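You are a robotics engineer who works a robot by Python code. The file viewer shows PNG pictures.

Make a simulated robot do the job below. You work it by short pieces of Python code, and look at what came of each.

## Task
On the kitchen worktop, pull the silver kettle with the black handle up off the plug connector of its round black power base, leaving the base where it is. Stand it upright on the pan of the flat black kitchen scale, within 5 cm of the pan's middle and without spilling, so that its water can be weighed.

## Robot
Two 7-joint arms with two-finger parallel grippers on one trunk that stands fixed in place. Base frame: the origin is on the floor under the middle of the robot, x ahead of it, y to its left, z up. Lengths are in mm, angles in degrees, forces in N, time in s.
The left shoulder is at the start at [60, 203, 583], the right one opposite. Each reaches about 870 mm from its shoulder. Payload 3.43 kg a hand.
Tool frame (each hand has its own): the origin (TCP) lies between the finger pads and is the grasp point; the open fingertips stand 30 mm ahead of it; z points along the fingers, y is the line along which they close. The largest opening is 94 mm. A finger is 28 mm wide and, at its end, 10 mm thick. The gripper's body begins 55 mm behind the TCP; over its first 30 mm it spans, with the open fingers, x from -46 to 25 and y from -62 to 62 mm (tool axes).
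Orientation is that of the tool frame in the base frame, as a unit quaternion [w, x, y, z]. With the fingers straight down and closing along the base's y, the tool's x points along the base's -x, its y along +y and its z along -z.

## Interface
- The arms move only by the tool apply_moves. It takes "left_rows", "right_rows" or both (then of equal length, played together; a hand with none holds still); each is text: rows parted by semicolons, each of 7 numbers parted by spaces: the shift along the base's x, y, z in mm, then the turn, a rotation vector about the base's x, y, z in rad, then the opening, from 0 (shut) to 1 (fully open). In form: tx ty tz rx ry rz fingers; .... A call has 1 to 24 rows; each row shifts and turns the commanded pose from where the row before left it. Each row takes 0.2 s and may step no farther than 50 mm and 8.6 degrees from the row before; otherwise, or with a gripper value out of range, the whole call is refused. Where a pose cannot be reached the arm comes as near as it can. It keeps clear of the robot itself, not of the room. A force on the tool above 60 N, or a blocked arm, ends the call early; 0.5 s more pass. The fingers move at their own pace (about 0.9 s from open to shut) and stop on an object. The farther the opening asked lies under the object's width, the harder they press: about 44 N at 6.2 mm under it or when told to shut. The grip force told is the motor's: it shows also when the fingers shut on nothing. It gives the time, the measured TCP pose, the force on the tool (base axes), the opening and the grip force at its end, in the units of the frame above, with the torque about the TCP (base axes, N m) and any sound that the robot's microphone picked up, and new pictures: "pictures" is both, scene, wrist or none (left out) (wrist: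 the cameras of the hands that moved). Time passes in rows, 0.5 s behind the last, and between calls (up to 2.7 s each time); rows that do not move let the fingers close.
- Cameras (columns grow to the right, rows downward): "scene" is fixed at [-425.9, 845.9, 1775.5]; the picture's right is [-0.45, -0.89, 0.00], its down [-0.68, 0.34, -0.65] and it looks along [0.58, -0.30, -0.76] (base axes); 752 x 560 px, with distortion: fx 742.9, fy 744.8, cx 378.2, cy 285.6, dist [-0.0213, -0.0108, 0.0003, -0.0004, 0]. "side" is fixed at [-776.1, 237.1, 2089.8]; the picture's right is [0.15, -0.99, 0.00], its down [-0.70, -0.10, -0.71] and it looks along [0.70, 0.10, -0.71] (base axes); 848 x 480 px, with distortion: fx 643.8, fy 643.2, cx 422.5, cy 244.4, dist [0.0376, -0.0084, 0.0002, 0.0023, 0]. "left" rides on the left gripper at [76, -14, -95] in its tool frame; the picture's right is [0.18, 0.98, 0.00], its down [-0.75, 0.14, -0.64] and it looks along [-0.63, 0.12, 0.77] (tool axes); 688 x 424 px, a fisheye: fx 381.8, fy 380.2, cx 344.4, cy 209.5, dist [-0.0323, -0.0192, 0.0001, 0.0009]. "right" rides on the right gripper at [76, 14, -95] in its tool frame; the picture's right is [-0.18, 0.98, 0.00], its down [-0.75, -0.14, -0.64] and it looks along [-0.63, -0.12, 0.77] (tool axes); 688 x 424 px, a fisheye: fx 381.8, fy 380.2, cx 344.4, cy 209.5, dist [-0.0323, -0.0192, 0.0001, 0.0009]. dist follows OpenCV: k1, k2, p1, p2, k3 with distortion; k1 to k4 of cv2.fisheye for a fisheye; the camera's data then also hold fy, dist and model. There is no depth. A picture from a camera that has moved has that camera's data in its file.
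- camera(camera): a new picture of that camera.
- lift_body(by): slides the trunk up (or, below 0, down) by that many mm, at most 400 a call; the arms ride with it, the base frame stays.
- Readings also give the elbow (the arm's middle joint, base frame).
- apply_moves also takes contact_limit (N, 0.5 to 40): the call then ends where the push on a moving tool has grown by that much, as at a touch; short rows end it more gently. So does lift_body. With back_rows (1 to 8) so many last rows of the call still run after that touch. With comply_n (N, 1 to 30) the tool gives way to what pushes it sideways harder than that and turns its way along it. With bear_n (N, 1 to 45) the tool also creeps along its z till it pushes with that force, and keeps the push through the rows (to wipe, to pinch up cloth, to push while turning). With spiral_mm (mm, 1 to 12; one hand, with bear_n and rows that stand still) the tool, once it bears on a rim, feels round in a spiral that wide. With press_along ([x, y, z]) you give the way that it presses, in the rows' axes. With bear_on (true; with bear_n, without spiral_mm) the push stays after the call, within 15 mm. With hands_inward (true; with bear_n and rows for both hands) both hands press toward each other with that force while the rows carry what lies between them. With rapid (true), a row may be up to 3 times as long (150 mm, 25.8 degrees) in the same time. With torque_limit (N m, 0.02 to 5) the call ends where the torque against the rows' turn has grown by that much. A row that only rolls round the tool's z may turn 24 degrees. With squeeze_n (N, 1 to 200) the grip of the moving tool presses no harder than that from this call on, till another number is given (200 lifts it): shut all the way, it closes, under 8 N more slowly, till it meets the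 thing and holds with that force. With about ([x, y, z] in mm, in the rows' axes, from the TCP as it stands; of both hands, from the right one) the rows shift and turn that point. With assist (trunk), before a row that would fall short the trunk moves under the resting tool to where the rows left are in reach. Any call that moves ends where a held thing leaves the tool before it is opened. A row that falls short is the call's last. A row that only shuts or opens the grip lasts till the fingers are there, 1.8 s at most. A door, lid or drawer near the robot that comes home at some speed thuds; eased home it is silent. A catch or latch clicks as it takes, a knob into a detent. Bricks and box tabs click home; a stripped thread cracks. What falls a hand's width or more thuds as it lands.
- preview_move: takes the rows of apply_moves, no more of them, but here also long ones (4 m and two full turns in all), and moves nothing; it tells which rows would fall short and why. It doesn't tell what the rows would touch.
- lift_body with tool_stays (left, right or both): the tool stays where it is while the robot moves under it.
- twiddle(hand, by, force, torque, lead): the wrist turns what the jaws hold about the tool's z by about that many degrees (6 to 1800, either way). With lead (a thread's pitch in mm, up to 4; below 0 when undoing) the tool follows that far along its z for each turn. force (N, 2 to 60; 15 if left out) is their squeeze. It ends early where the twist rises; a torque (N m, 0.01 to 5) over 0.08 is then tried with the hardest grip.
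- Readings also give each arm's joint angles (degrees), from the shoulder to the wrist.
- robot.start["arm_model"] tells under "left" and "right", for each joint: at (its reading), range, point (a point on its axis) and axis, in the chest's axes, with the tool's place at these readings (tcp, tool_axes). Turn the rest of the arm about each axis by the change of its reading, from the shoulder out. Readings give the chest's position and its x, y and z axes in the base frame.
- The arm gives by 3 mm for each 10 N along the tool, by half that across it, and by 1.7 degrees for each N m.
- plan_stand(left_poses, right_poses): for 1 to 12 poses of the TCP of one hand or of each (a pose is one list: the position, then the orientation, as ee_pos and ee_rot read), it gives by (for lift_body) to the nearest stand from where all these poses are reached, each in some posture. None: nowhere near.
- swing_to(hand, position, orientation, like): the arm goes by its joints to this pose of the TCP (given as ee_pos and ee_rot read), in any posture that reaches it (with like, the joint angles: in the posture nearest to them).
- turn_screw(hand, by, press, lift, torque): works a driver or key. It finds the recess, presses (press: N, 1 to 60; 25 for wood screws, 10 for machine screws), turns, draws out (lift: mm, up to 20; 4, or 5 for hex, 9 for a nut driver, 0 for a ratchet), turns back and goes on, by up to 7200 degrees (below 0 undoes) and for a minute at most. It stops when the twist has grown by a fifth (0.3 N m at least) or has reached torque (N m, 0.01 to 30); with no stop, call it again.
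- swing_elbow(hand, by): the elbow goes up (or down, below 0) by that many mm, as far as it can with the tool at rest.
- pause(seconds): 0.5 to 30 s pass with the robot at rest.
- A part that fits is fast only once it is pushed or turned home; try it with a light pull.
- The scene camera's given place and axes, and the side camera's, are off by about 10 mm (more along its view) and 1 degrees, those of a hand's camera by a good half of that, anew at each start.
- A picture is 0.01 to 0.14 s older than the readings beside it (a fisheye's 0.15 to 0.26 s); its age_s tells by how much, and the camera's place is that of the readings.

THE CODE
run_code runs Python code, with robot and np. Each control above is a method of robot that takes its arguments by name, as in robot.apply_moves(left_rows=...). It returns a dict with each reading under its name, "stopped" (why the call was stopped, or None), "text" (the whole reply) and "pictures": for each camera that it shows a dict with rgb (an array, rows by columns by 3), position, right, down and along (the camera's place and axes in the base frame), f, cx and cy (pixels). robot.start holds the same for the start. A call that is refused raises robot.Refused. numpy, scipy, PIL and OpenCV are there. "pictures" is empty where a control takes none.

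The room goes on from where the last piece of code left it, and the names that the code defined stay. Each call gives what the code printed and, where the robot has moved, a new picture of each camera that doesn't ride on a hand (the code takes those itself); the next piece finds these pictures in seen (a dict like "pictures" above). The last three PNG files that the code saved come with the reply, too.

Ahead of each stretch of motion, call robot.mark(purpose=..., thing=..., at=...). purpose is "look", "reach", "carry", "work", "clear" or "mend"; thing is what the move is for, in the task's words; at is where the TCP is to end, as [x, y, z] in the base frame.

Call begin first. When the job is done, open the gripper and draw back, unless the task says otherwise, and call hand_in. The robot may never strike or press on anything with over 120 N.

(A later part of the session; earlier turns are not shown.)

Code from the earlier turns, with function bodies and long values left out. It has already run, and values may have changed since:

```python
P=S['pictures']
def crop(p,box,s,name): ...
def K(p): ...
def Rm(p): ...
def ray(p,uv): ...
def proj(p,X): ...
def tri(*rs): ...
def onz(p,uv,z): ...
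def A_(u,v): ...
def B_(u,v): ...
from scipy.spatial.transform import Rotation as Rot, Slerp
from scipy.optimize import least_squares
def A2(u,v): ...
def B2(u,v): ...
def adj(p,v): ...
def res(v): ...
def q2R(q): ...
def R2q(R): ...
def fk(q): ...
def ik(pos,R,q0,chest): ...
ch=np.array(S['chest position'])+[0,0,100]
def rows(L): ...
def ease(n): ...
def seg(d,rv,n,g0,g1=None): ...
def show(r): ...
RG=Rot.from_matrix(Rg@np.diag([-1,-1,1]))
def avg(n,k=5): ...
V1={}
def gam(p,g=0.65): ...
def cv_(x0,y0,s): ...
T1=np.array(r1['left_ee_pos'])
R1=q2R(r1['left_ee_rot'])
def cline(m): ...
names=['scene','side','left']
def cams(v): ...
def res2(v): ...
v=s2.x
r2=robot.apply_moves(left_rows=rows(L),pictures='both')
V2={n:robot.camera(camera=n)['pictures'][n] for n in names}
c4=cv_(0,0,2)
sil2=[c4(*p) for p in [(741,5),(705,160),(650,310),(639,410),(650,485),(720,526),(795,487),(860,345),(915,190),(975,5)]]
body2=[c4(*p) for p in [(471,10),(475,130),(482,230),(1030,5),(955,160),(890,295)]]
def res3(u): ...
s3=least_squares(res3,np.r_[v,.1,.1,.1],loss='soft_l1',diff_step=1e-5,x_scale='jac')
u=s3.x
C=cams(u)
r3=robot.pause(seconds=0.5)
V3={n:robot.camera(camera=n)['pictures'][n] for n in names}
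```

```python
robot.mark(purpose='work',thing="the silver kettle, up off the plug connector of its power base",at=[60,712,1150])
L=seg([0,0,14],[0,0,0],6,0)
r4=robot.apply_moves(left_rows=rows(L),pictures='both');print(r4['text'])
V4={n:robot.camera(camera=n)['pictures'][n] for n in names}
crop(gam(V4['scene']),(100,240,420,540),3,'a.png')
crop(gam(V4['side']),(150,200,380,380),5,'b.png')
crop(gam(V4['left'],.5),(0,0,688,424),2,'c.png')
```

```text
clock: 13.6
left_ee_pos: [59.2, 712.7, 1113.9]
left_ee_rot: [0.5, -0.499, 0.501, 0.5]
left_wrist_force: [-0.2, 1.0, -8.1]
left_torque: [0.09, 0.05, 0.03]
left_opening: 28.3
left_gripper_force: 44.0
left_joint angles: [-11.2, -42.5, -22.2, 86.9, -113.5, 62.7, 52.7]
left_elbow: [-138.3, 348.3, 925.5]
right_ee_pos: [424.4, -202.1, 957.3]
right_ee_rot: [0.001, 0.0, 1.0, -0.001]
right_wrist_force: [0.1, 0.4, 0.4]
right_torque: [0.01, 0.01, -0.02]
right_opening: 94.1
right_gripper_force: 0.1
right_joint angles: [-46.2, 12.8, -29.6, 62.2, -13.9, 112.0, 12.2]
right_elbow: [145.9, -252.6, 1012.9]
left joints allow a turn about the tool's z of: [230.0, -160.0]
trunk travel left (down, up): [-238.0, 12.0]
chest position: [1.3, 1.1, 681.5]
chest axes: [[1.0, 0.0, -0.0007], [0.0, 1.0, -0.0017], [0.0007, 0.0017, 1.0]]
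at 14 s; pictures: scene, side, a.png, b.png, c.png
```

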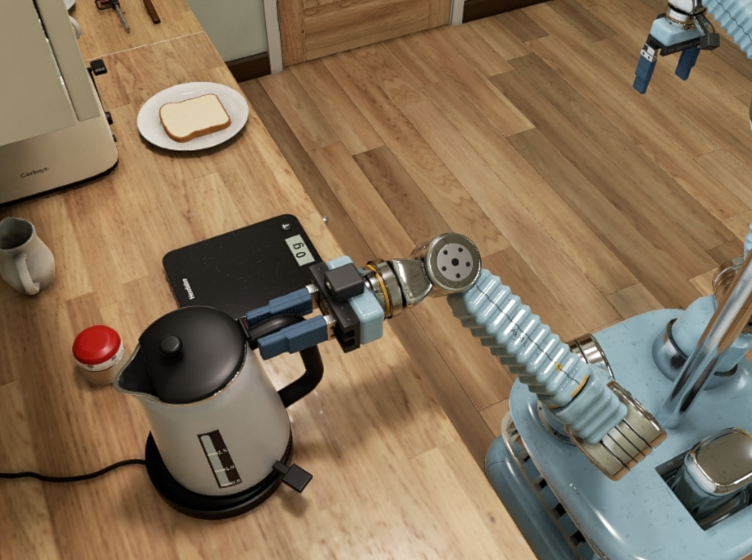

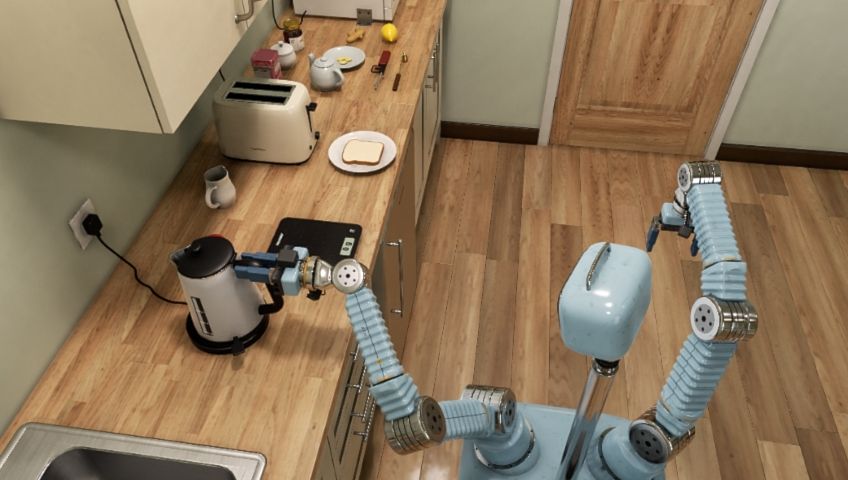

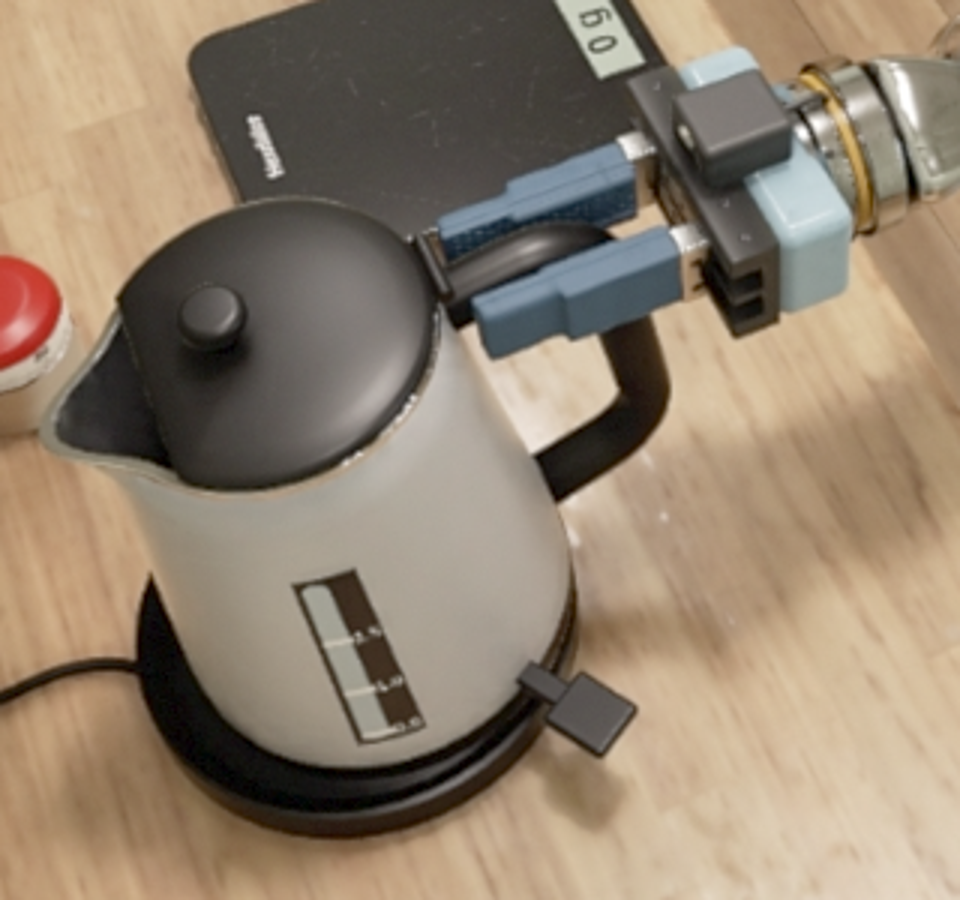

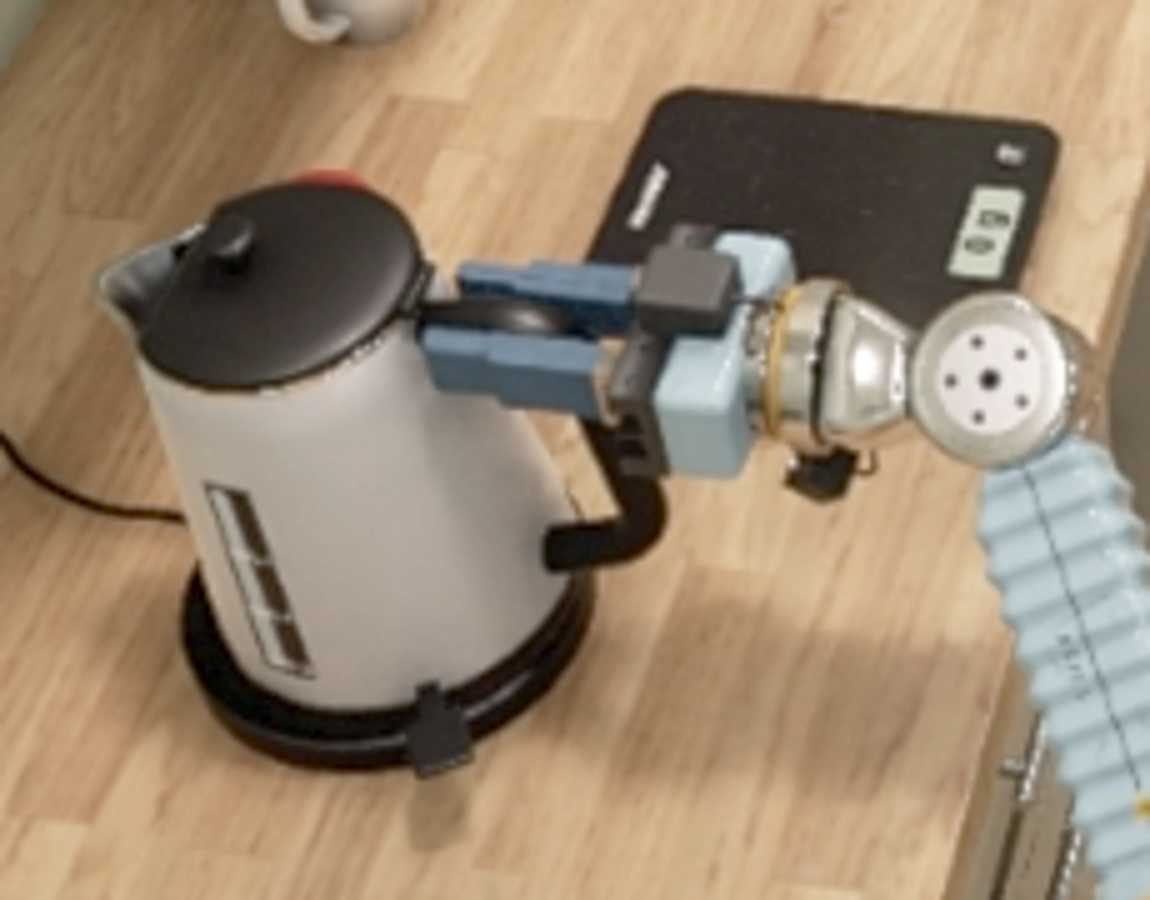

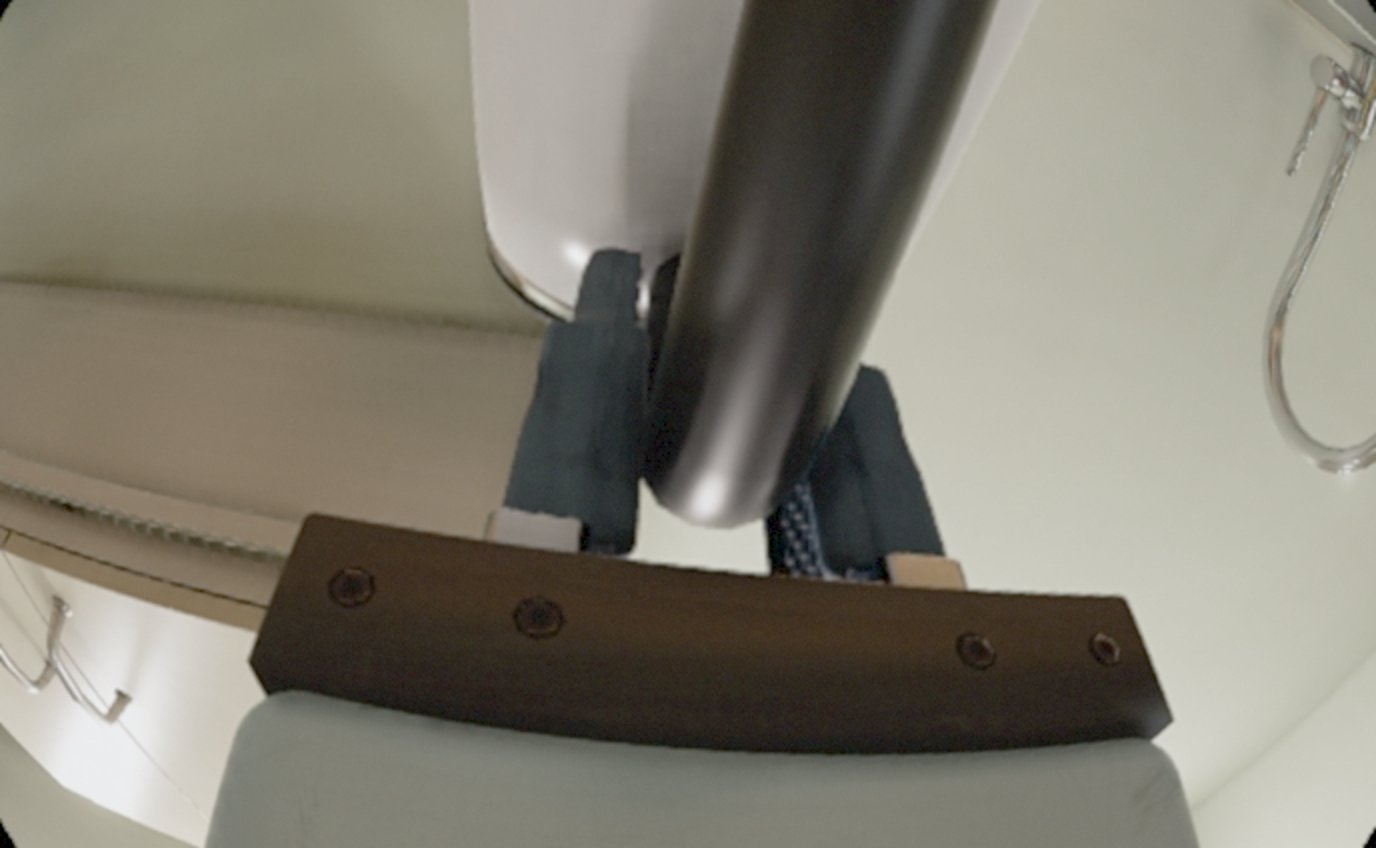

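```python
r5=robot.pause(seconds=1.5);show(r5)
V5={n:avg(n,3)[0] for n in names}
crop(gam(V5['scene'],.5),(120,380,340,540),6,'a.png')
crop(gam(P['scene'],.5),(120,380,340,540),6,'b.png')
crop(gam(V1['scene'],.4),(230,300,340,430),9,'c.png')
```

```text
stopped None
clock 15.1
left_ee_pos [59.3, 712.6, 1113.9]
left_ee_rot [0.499, -0.5, 0.499, 0.502]
left_wrist_force [-0.5, 0.7, -7.0]
left_torque [0.12, 0.03, 0.03]
left_opening 28.3
left_gripper_force 44.1
left_joint angles [-11.2, -42.5, -22.3, 87.0, -113.6, 62.7, 52.8]
left_elbow [-138.3, 348.3, 925.5]
chest position [1.3, 1.1, 681.4]
at 15 s; pictures: scene, side, a.png, b.png, c.png
```

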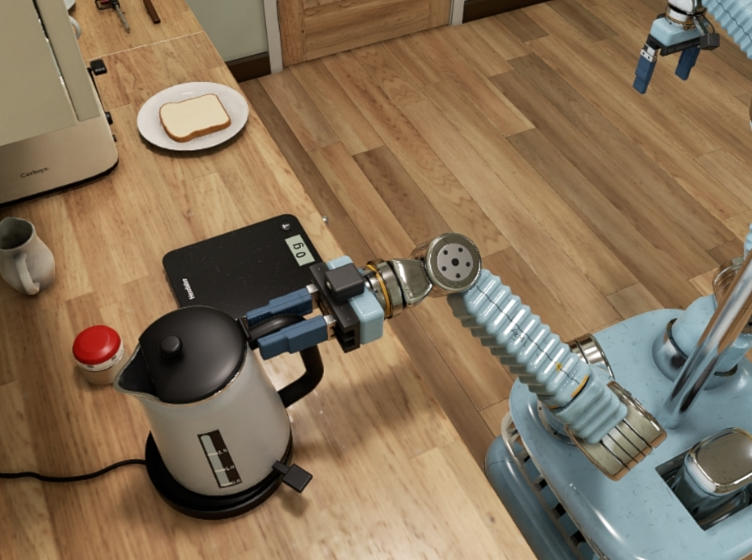

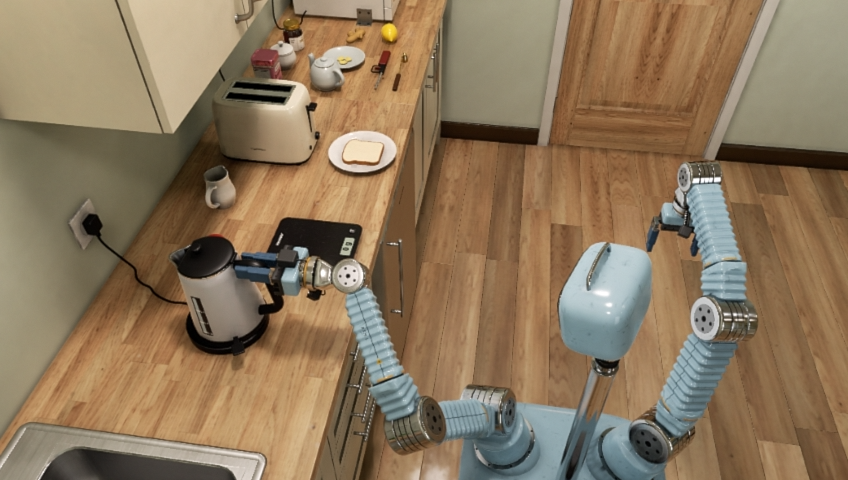

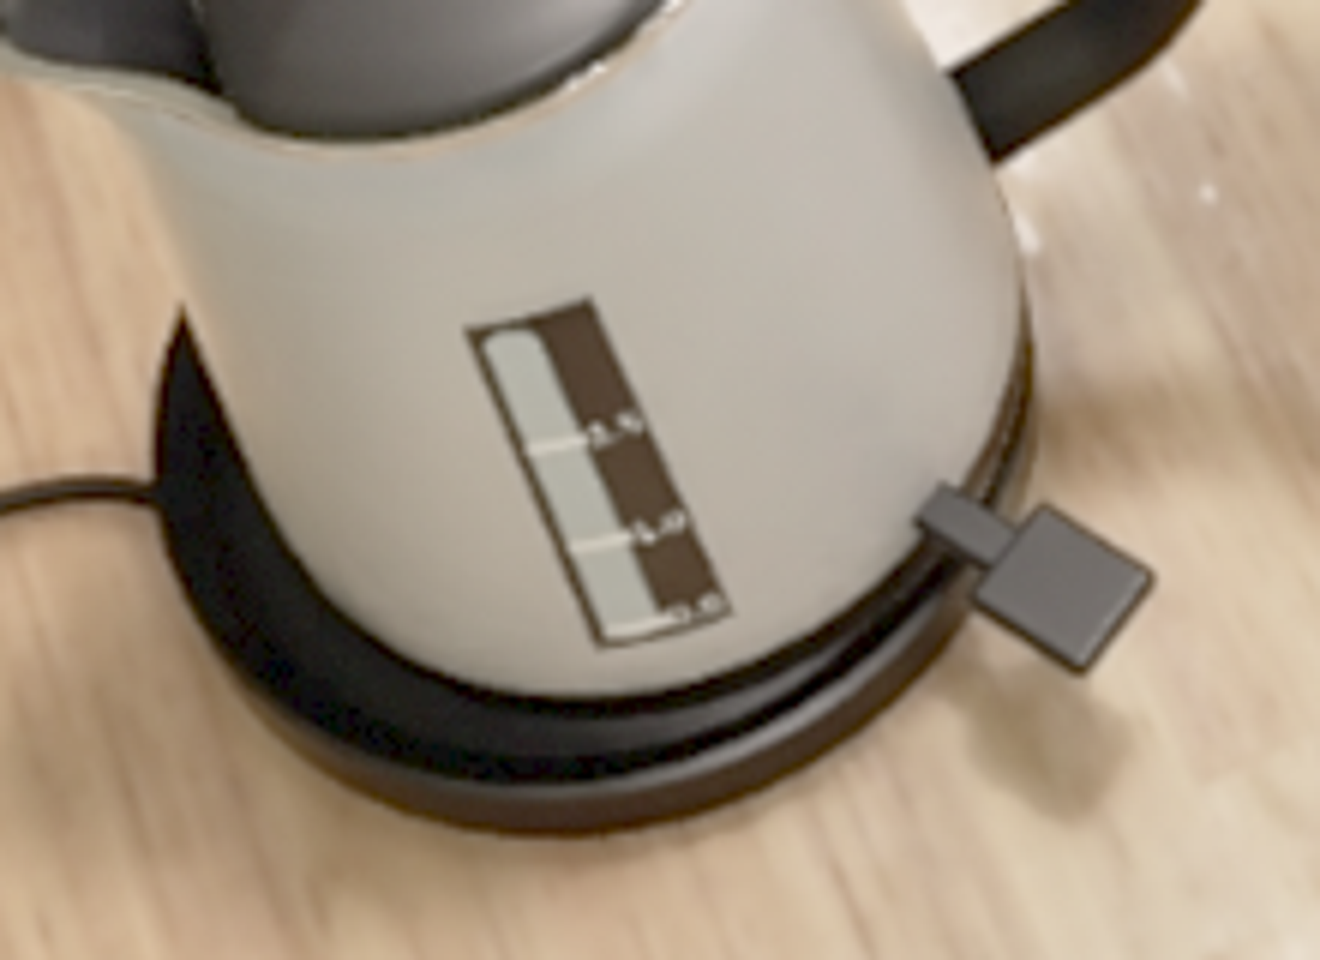

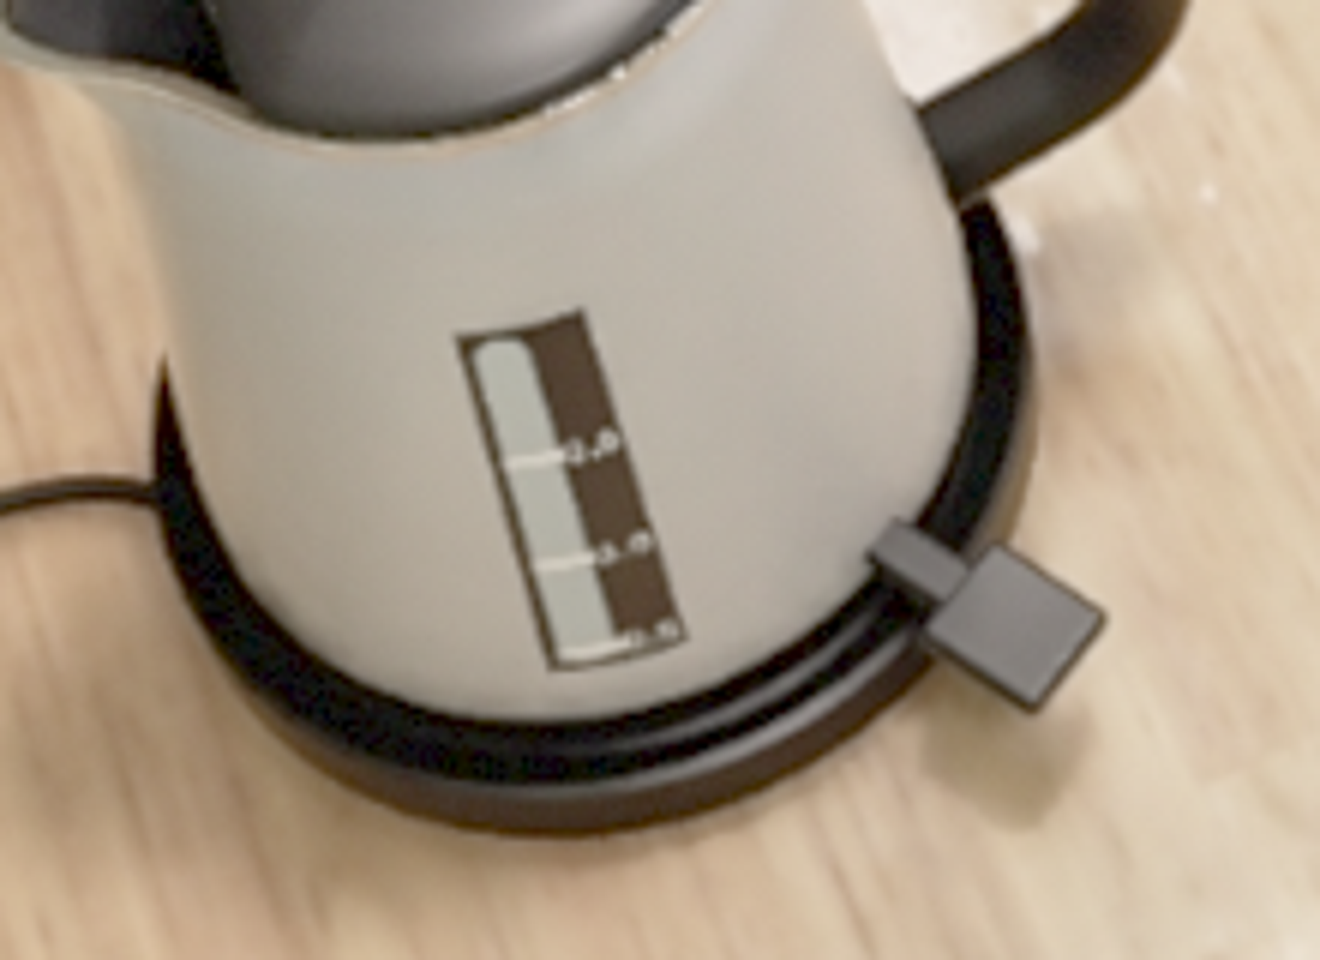

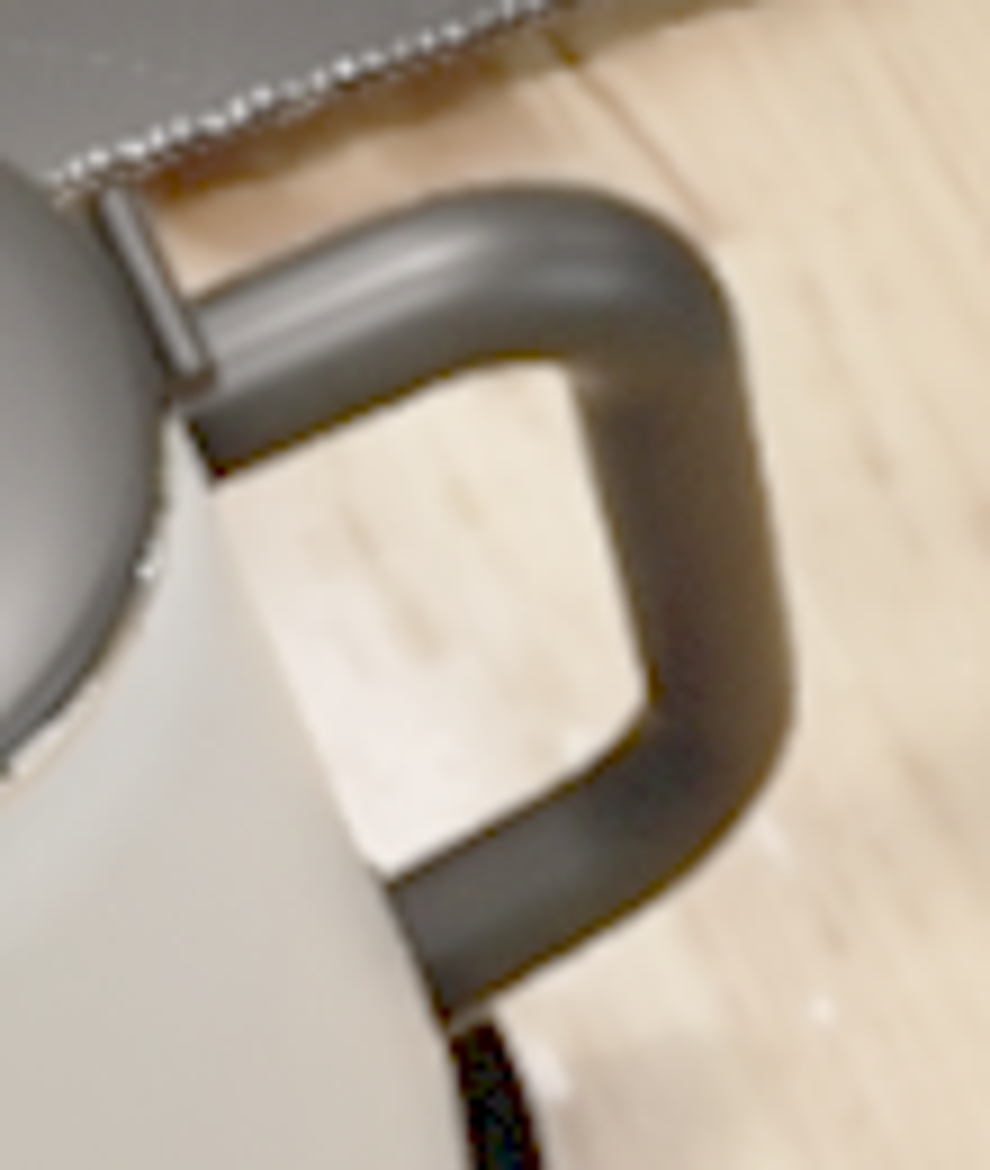

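```python
robot.mark(purpose='mend',thing="the silver kettle, which pivoted in the fingers: back down on its base",at=[60,712,1101])
L=seg([0,0,-13.5],[0,0,0],5,0)
r6=robot.apply_moves(left_rows=rows(L),contact_limit=14,pictures='both');print(r6['text'])
V6={n:robot.camera(camera=n)['pictures'][n] for n in names}
crop(gam(V6['scene'],.5),(120,380,340,540),6,'a.png')
crop(gam(V1['left'],.4),(400,130,560,310),6,'b.png')
crop(gam(V6['left'],.5),(0,0,688,424),2,'c.png')
```

```text
clock: 16.5
left_ee_pos: [58.3, 710.9, 1102.2]
left_ee_rot: [0.501, -0.499, 0.5, 0.5]
left_wrist_force: [1.3, -3.0, -3.8]
left_torque: [0.17, 0.0, 0.01]
left_opening: 28.3
left_gripper_force: 44.6
left_joint angles: [-10.7, -44.0, -22.8, 90.4, -114.9, 62.6, 55.2]
left_elbow: [-145.6, 346.4, 920.3]
right_ee_pos: [424.4, -202.5, 957.0]
right_ee_rot: [0.0, 0.0, 1.0, -0.001]
right_wrist_force: [-0.1, -0.6, 0.2]
right_torque: [0.02, 0.01, -0.04]
right_opening: 94.1
right_gripper_force: 0.1
right_joint angles: [-46.3, 12.9, -29.6, 62.3, -13.9, 111.9, 12.3]
right_elbow: [145.9, -252.6, 1012.9]
left joints allow a turn about the tool's z of: [230.0, -150.0]
trunk travel left (down, up): [-238.0, 12.0]
chest position: [1.4, -0.7, 681.7]
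chest axes: [[1.0, 0.0, -0.0007], [0.0, 1.0, -0.0008], [0.0007, 0.0008, 1.0]]
at 17 s; pictures: scene, side, a.png, b.png, c.png
```

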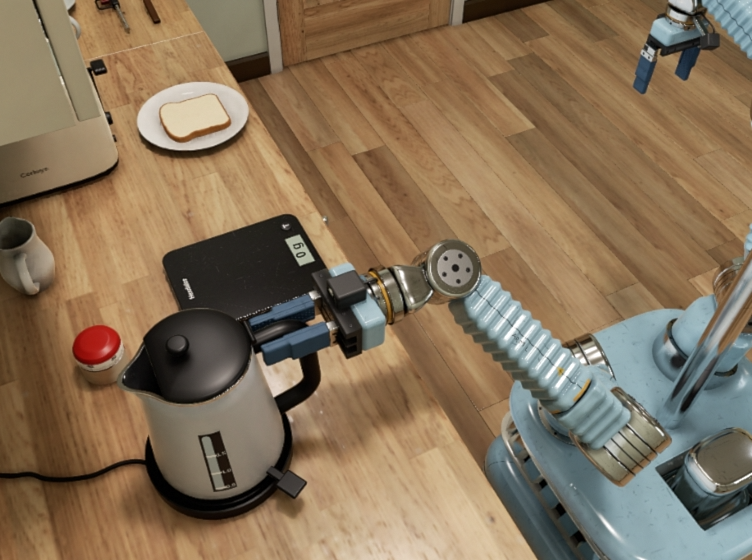

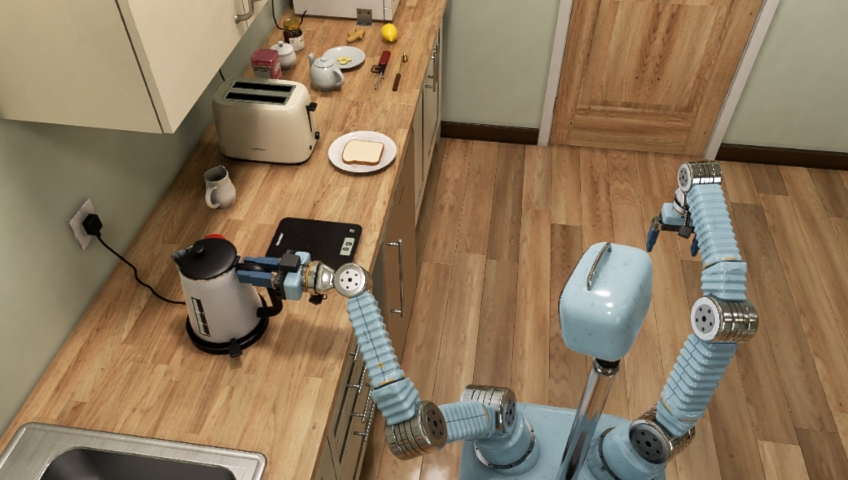

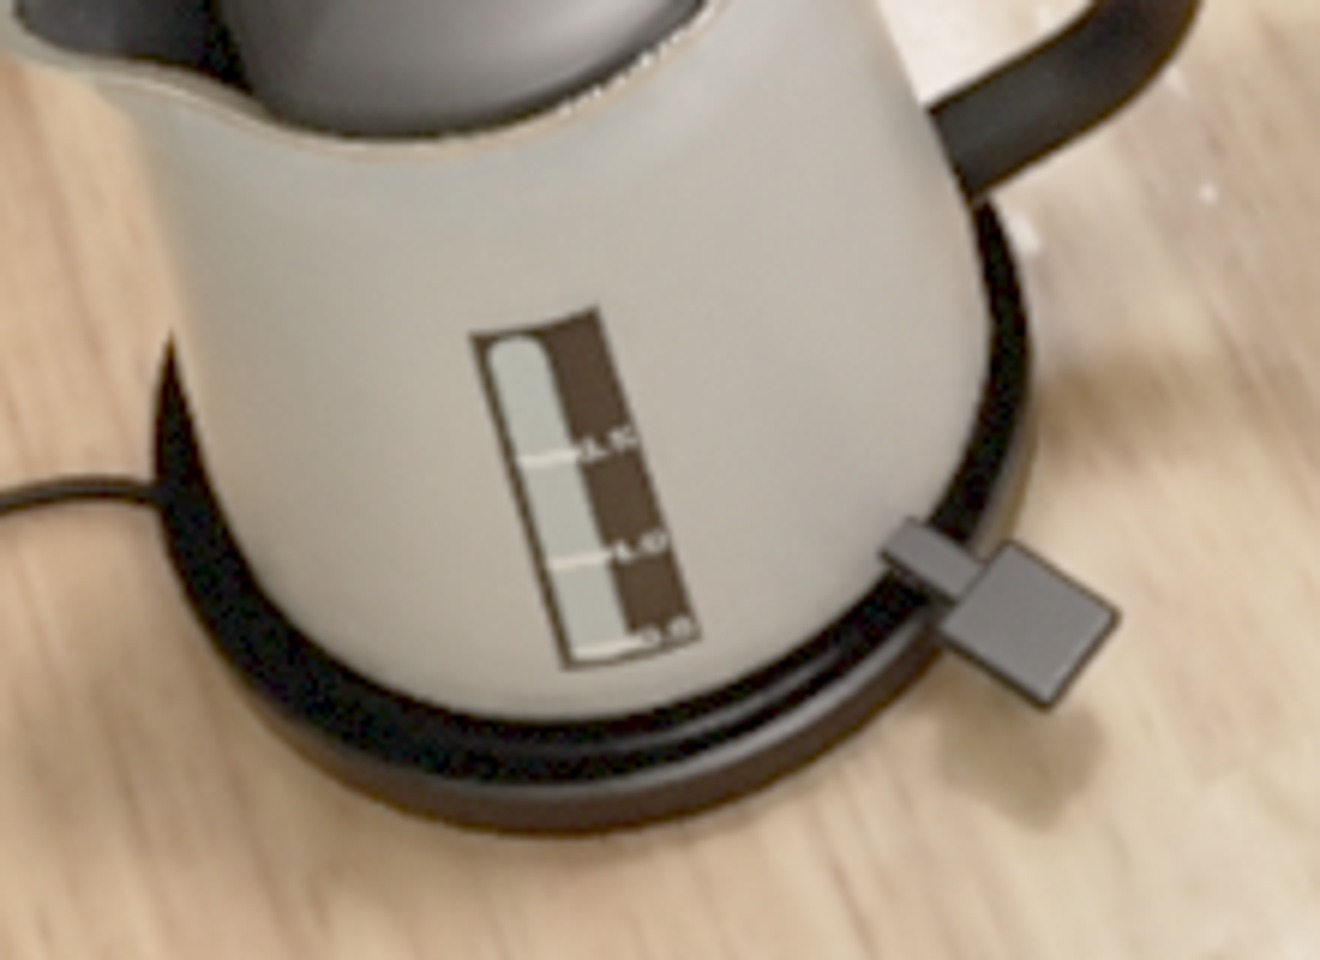

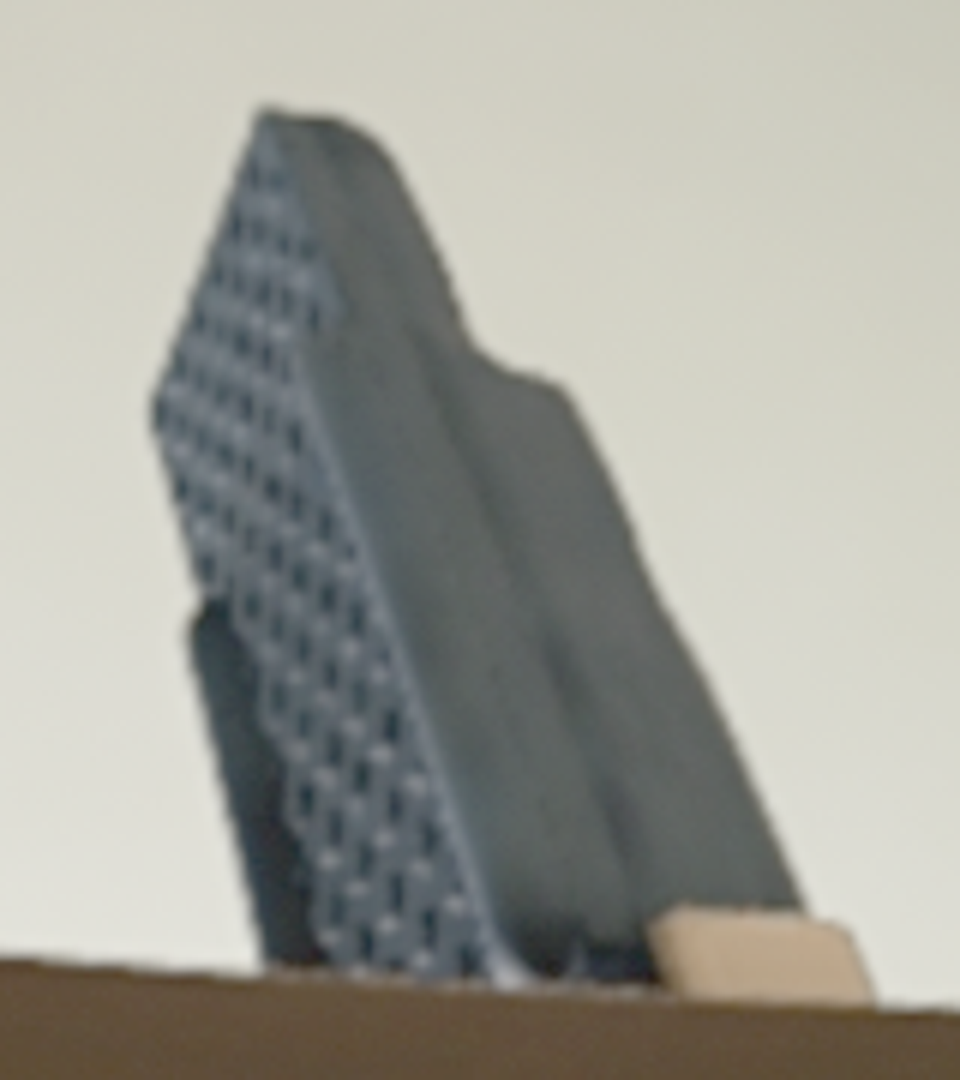

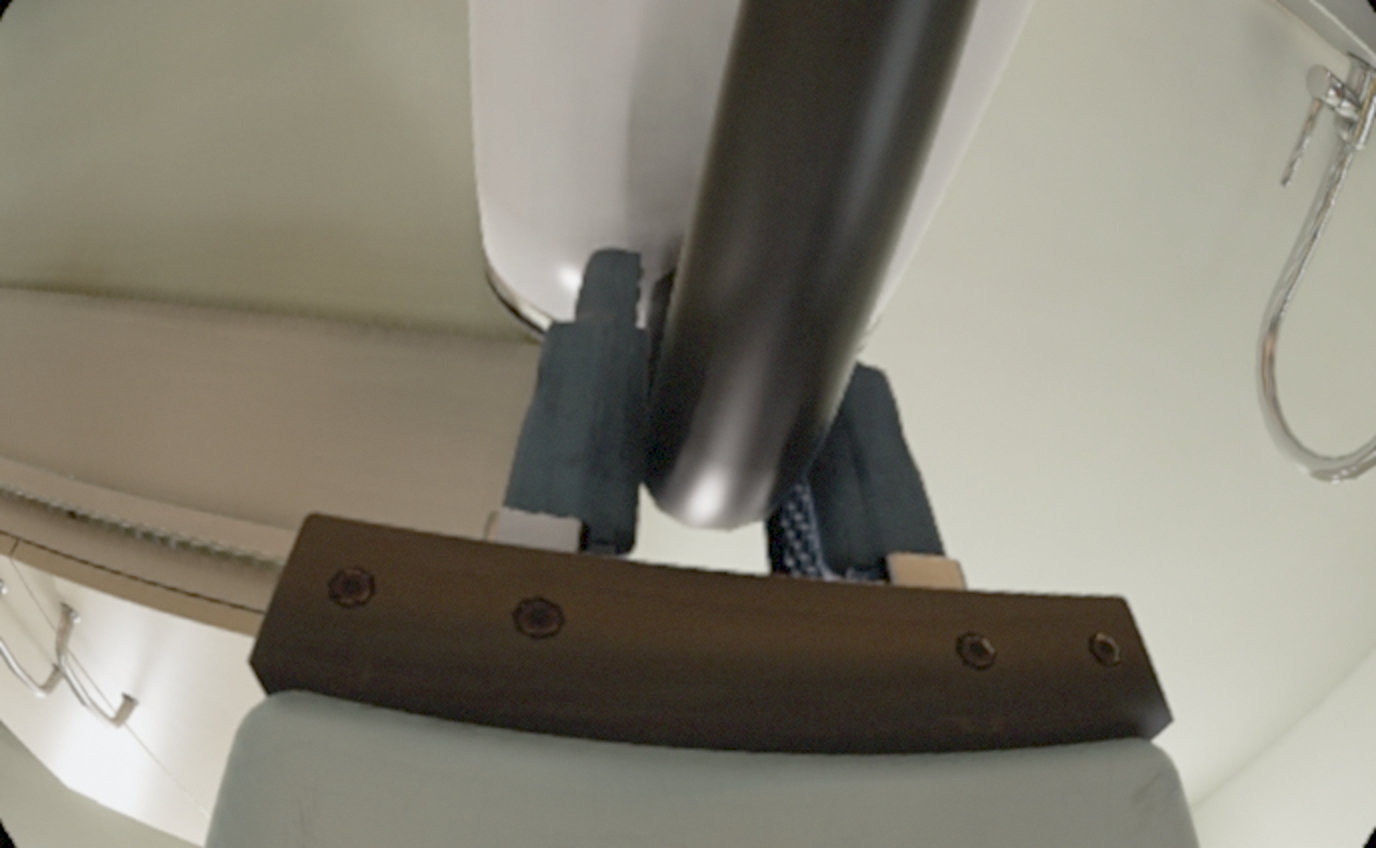

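```python
c5=cv_(400,130,6)
def intool(p,uv,T,R,ax,val):
    o,d=ray(p,uv);o=R.inv().apply(o-T);d=R.inv().apply(d);return o+d*(val-o[ax])/d[ax]
for nm,uv,x in [('tip near',(262,108),13),('tip far',(152,410),-13),('rib near',(298,332),11),('rib far',(187,625),-14),('step out',(560,385),14),('tip out',(385,145),13),('max out',(700,650),14),('rib near rear',(500,970),11)]:
    print(nm,intool(C['left'],c5(*uv),T1,R1,0,x))
def pose(Kc,gam_,psi,sgn,rad=83,zt=-10,z=1108):
    g=np.radians(gam_);ps=np.radians(psi)
    er=np.array([np.sin(g),-np.cos(g),0]);et=np.array([np.cos(g),np.sin(g),0])
    tz=np.sin(ps)*et-np.cos(ps)*er;ty=np.array([0,0,sgn*1.]);tx=np.cross(ty,tz)
    return np.r_[Kc,z]+rad*er-zt*tz,Rot.from_matrix(np.c_[tx,ty,tz])
print('max reach',max(np.linalg.norm(fk([0,0,0,a,0,0,0])[2][5]-fk([0,0,0,a,0,0,0])[2][1]) for a in range(2,40)))
q6=np.array(r6['left_joint angles']);Kc=np.array([59.,810])
for g in (0,25,35,45):
  for sgn in (1,-1):
    print('yaw',g,'tool y up' if sgn>0 else 'tool y down')
    Rz=Rot.from_euler('z',g,degrees=True);pa=np.r_[Kc,0]+Rz.apply([0,-98,1101]);Ra=Rz*RG
    q,e=ik(pa,Ra,q6,ch);print(' turned',q,round(e,1),fk(q)[2][3]+ch)
    pg,Rg2=pose(Kc,g,82,sgn);pre=pg-Rg2.apply([0,0,70]);sl=Slerp([0,1],Rot.concatenate([Ra,Rg2]))
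    for t in np.linspace(0,1,8): q,e=ik(pa+(pre-pa)*t,sl(t),q,ch)
    for nm,p in (('pre',pre),('grasp',pg),('lift',pg+[0,0,45]),('over',pg+[261,-120,45]),('place',pg+[261,-120,0]),('back',pre+[261,-120,0])):
        q,e=ik(p,Rg2,q,ch);print(' ',nm,p,q,round(e,1),fk(q)[2][3]+ch)
```

```text
tip near [13.  35.2 30.4]
tip far [-13.   35.3  30.3]
rib near [11.  32.8  6.7]
rib far [-14.   34.3   8.1]
step out [14.  47.6  1.3]
tip out [13.  44.  28.6]
max out [ 14.   48.8 -21.1]
rib near rear [ 11.   32.1 -41.1]
max reach 664.028216306181
yaw 0 tool y up
 turned [ -10.9  -44.   -23.4   90.5 -115.    62.3   55.3] 0.0 [-147.   346.2  918.3]
  pre [  -0.4  718.6 1108. ] [ -49.4  -42.    -0.7   12.6  -59.   100.  -135. ] 28.9 [-70.8 442.7 893.1]
  grasp [  68.9  728.4 1108. ] [ -57.8  -39.5   -5.    12.6  -61.9   95.9 -134.9] 15.3 [-38.  453.6 898.3]
  lift [  68.9  728.4 1153. ] [ -56.4  -36.8   -4.2   12.6  -61.4   92.9 -132.2] 39.2 [-34.5 443.3 911.4]
  over [ 329.9  608.4 1153. ] [-70.8 -42.6 -25.3  61.  -65.4  62.8 -98.7] 0.0 [  7.3 485.9 872.7]
  place [ 329.9  608.4 1108. ] [-67.4 -50.3 -25.4  73.8 -67.3  58.4 -94.8] 0.0 [-17.7 502.4 834.5]
  back [ 260.6  598.6 1108. ] [-60.3 -54.3 -16.6  77.2 -64.7  64.1 -94.8] 0.0 [-57.6 496.1 820. ]
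yaw 0 tool y down
 turned [ -10.9  -44.   -23.4   90.5 -115.    62.3   55.3] 0.0 [-147.   346.2  918.3]
  pre [  -0.4  718.6 1108. ] [-49.3 -42.   -1.2  12.6 -58.4  99.9  44.9] 28.9 [-70.8 442.7 893.1]
  grasp [  68.9  728.4 1108. ] [-57.7 -39.5  -5.5  12.6 -61.3  95.8  45. ] 15.3 [-38.  453.6 898.3]
  lift [  68.9  728.4 1153. ] [-56.3 -36.8  -4.8  12.6 -60.7  92.8  47.8] 39.2 [-34.5 443.3 911.4]
  over [ 329.9  608.4 1153. ] [-70.3 -42.5 -25.6  61.  -64.6  62.4  81.1] 0.0 [  5.9 485.  873.6]
  place [ 329.9  608.4 1108. ] [-66.9 -50.1 -25.7  73.8 -66.6  57.9  85. ] 0.0 [-19.5 501.3 835.8]
  back [ 260.6  598.6 1108. ] [-59.8 -54.1 -16.9  77.2 -64.   63.6  85. ] 0.0 [-59.4 494.9 821. ]
yaw 25 tool y up
 turned [  -7.7  -22.7  -32.6   81.3 -118.6   79.4   73.1] 0.0 [-39.7 346.1 980.8]
  pre [  43.8  702.1 1108. ] [   3.3  -37.8  -50.8   61.2 -156.5  -55.2   32.5] 0.0 [-132.6  315.9  945.7]
  grasp [ 102.5  740.2 1108. ] [  -6.9  -31.7  -57.6   56.8 -156.4  -50.8   33.1] 0.0 [-98.1 352.8 950.3]
  lift [ 102.5  740.2 1153. ] [ -17.9  -26.1  -66.7   38.5 -159.2  -60.2   40.5] 0.0 [-60.2 379.7 953.7]
  over [ 363.5  620.2 1153. ] [  30.1  -16.5   -7.7   72.6 -164.   -24.1   57.2] 0.1 [   3.9  292.7 1011.9]
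  place [ 363.5  620.2 1108. ] [  23.1  -20.1  -13.2   84.1 -161.7  -15.9   51.7] 0.0 [ -20.3  292.7 1006.7]
  back [ 304.8  582.1 1108. ] [  27.   -31.   -10.1   93.2 -163.   -17.9   52.4] 0.0 [-72.3 252.3 998.1]
yaw 25 tool y down
 turned [  -7.7  -22.7  -32.6   81.3 -118.6   79.4   73.1] 0.0 [-39.7 346.1 980.8]
  pre [  43.8  702.1 1108. ] [-42.8 -57.5  -6.3  61.2 -71.4  73.1  74.8] 0.0 [-134.4  450.9  821.3]
  grasp [ 102.5  740.2 1108. ] [-50.1 -53.7 -13.1  56.8 -74.3  68.2  73.6] 0.0 [-96.5 470.9 832.1]
  lift [ 102.5  740.2 1153. ] [-52.3 -42.7 -12.3  38.4 -72.9  72.3  67. ] 0.0 [-59.1 454.8 885.8]
  over [ 363.5  620.2 1153. ] [-58.5 -34.4 -32.9  72.6 -86.9  50.2 112.7] 0.0 [-10.3 449.9 913.2]
  place [ 363.5  620.2 1108. ] [-54.7 -39.9 -33.   84.1 -92.3  47.  120.1] 0.0 [-36.5 460.8 890.3]
  back [ 304.8  582.1 1108. ] [-47.1 -45.9 -20.7  93.2 -91.5  53.7 121.7] 0.0 [-81.1 453.9 872.1]
yaw 35 tool y up
 turned [  -4.   -10.9  -39.2   72.1 -111.9   81.6   76.7] 0.0 [ 25.  343.5 996.6]
  pre [  62.7  701.1 1108. ] [  15.9  -36.5  -43.3   72.6 -154.8  -40.6   33.8] 0.0 [-121.9  277.6  966.4]
  grasp [ 113.9  748.8 1108. ] [   4.8  -28.4  -52.3   65.1 -153.2  -38.    33.8] 0.0 [-84.8 325.  971.4]
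  lift [ 113.9  748.8 1153. ] [  -0.3  -22.4  -59.3   50.3 -153.5  -46.7   40.2] 0.0 [-52.9 343.3 977.4]
  over [ 374.9  628.8 1153. ] [  65.7  -16.4   18.6   73.2 -164.   -19.    66.4] 0.1 [  45.2  259.4 1023.8]
  place [ 374.9  628.8 1108. ] [  55.9  -18.4   11.    84.6 -161.5  -10.3   61.1] 0.0 [  24.7  255.9 1022.8]
  back [ 323.7  581.1 1108. ] [  51.3  -29.7    6.3   95.1 -160.6  -11.4   60. ] 0.0 [ -22.7  206.5 1018.6]
yaw 35 tool y down
 turned [  -4.   -10.9  -39.2   72.1 -111.9   81.6   76.7] 0.0 [ 25.  343.5 996.6]
  pre [  62.7  701.1 1108. ] [-36.1 -58.2 -12.   72.6 -76.6  62.6  87.3] 0.0 [-154.9  431.2  824.8]
  grasp [ 113.9  748.8 1108. ] [-44.1 -53.2 -19.5  65.1 -79.2  58.3  85.1] 0.0 [-113.2  456.4  838.8]
  lift [ 113.9  748.8 1153. ] [-46.8 -44.4 -18.4  50.3 -77.   62.4  79.3] 0.0 [-78.1 449.4 880.1]
  over [ 374.9  628.8 1153. ] [-50.6 -27.2 -36.6  73.1 -91.9  47.2 125.8] 0.0 [ -5.4 419.1 943.9]
  place [ 374.9  628.8 1108. ] [-47.1 -32.1 -36.   84.6 -99.4  45.1 135.1] 0.0 [-30.7 429.1 927. ]
  back [ 323.7  581.1 1108. ] [ -40.3  -38.9  -22.1   95.1 -100.3   53.8  136.5] 0.0 [-74.7 425.9 908.7]
yaw 45 tool y up
 turned [ 11.    3.1 -39.3  58.6 -99.1  81.3  76.6] 0.0 [102.5 348.7 993.6]
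  pre [  81.6  703.4 1108. ] [  29.5  -33.3  -35.7   80.3 -150.8  -28.5   35.5] 0.0 [-92.  247.8 989.7]
  grasp [ 123.7  759.3 1108. ] [  18.7  -23.3  -45.9   70.4 -147.2  -27.7   34.5] 0.0 [-54.  303.  993.1]
  lift [ 123.7  759.3 1153. ] [  18.6  -17.2  -50.4   56.9 -146.9  -36.6   41.1] 0.0 [-23.6 318.  997.7]
  over [ 384.7  639.3 1153. ] [  99.5  -20.5   41.1   71.5 -164.   -17.4   77.5] 0.1 [  99.9  231.7 1025.6]
  place [ 384.7  639.3 1108. ] [  91.4  -21.6   36.    83.1 -163.4   -8.3   74.8] 0.0 [  84.6  222.6 1027.6]
  back [ 342.6  583.4 1108. ] [  78.2  -31.7   23.8   94.5 -161.8   -8.6   73. ] 0.0 [  44.2  165.8 1026.7]
yaw 45 tool y down
 turned [ 11.    3.1 -39.3  58.6 -99.1  81.3  76.6] 0.0 [102.5 348.7 993.6]
  pre [  81.6  703.4 1108. ] [-20.6 -53.3 -21.3  80.3 -74.7  47.2 100.1] 0.0 [-172.9  377.7  866.6]
  grasp [ 123.7  759.3 1108. ] [-30.4 -47.1 -30.3  70.3 -76.   44.   97.3] 0.0 [-128.2  414.5  879.1]
  lift [ 123.7  759.3 1153. ] [-34.8 -40.6 -29.1  56.8 -72.8  49.7  90.6] 0.0 [-92.2 419.  904.1]
  over [ 384.7  639.3 1153. ] [-31.3 -16.3 -35.   71.4 -89.1  42.  137.7] 0.0 [ 14.  367.6 983. ]
  place [ 384.7  639.3 1108. ] [-28.7 -20.5 -34.1  83.  -99.3  40.6 149.5] 0.0 [ -9.9 374.1 974.5]
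  back [ 342.6  583.4 1108. ] [ -25.   -29.1  -19.8   94.5 -102.9   51.8  150.6] 0.0 [-58.3 375.5 957.2]
at 17 s; pictures: none, as the robot has not moved
```

```python
robot.mark(purpose='mend',thing="the silver kettle: swivel it on its base for a firmer hold of the handle",at=[129,741,1101])
L=seg([0.5,1,-1],[0,0,np.radians(15)],5,0)
r7=robot.apply_moves(left_rows=rows(L),about=[0,98.5,0],pictures='both');show(r7)
V7={n:robot.camera(camera=n)['pictures'][n] for n in names}
crop(gam(V7['scene'],.5),(120,380,340,540),6,'a.png')
crop(gam(V7['left'],.5),(0,0,688,424),2,'c.png')
```

```text
stopped None
clock 17.9
left_ee_pos [86.4, 717.9, 1101.6]
left_ee_rot [-0.432, 0.56, -0.432, -0.56]
left_wrist_force [0.5, -1.2, -1.6]
left_torque [0.04, -0.04, 0.02]
left_opening 28.3
left_gripper_force 44.4
left_joint angles [-9.6, -32.4, -27.5, 86.8, -120.0, 73.9, 67.1]
left_elbow [-91.4, 348.5, 954.3]
chest position [1.1, 0.9, 683.3]
at 18 s; pictures: scene, side, a.png, c.png
```

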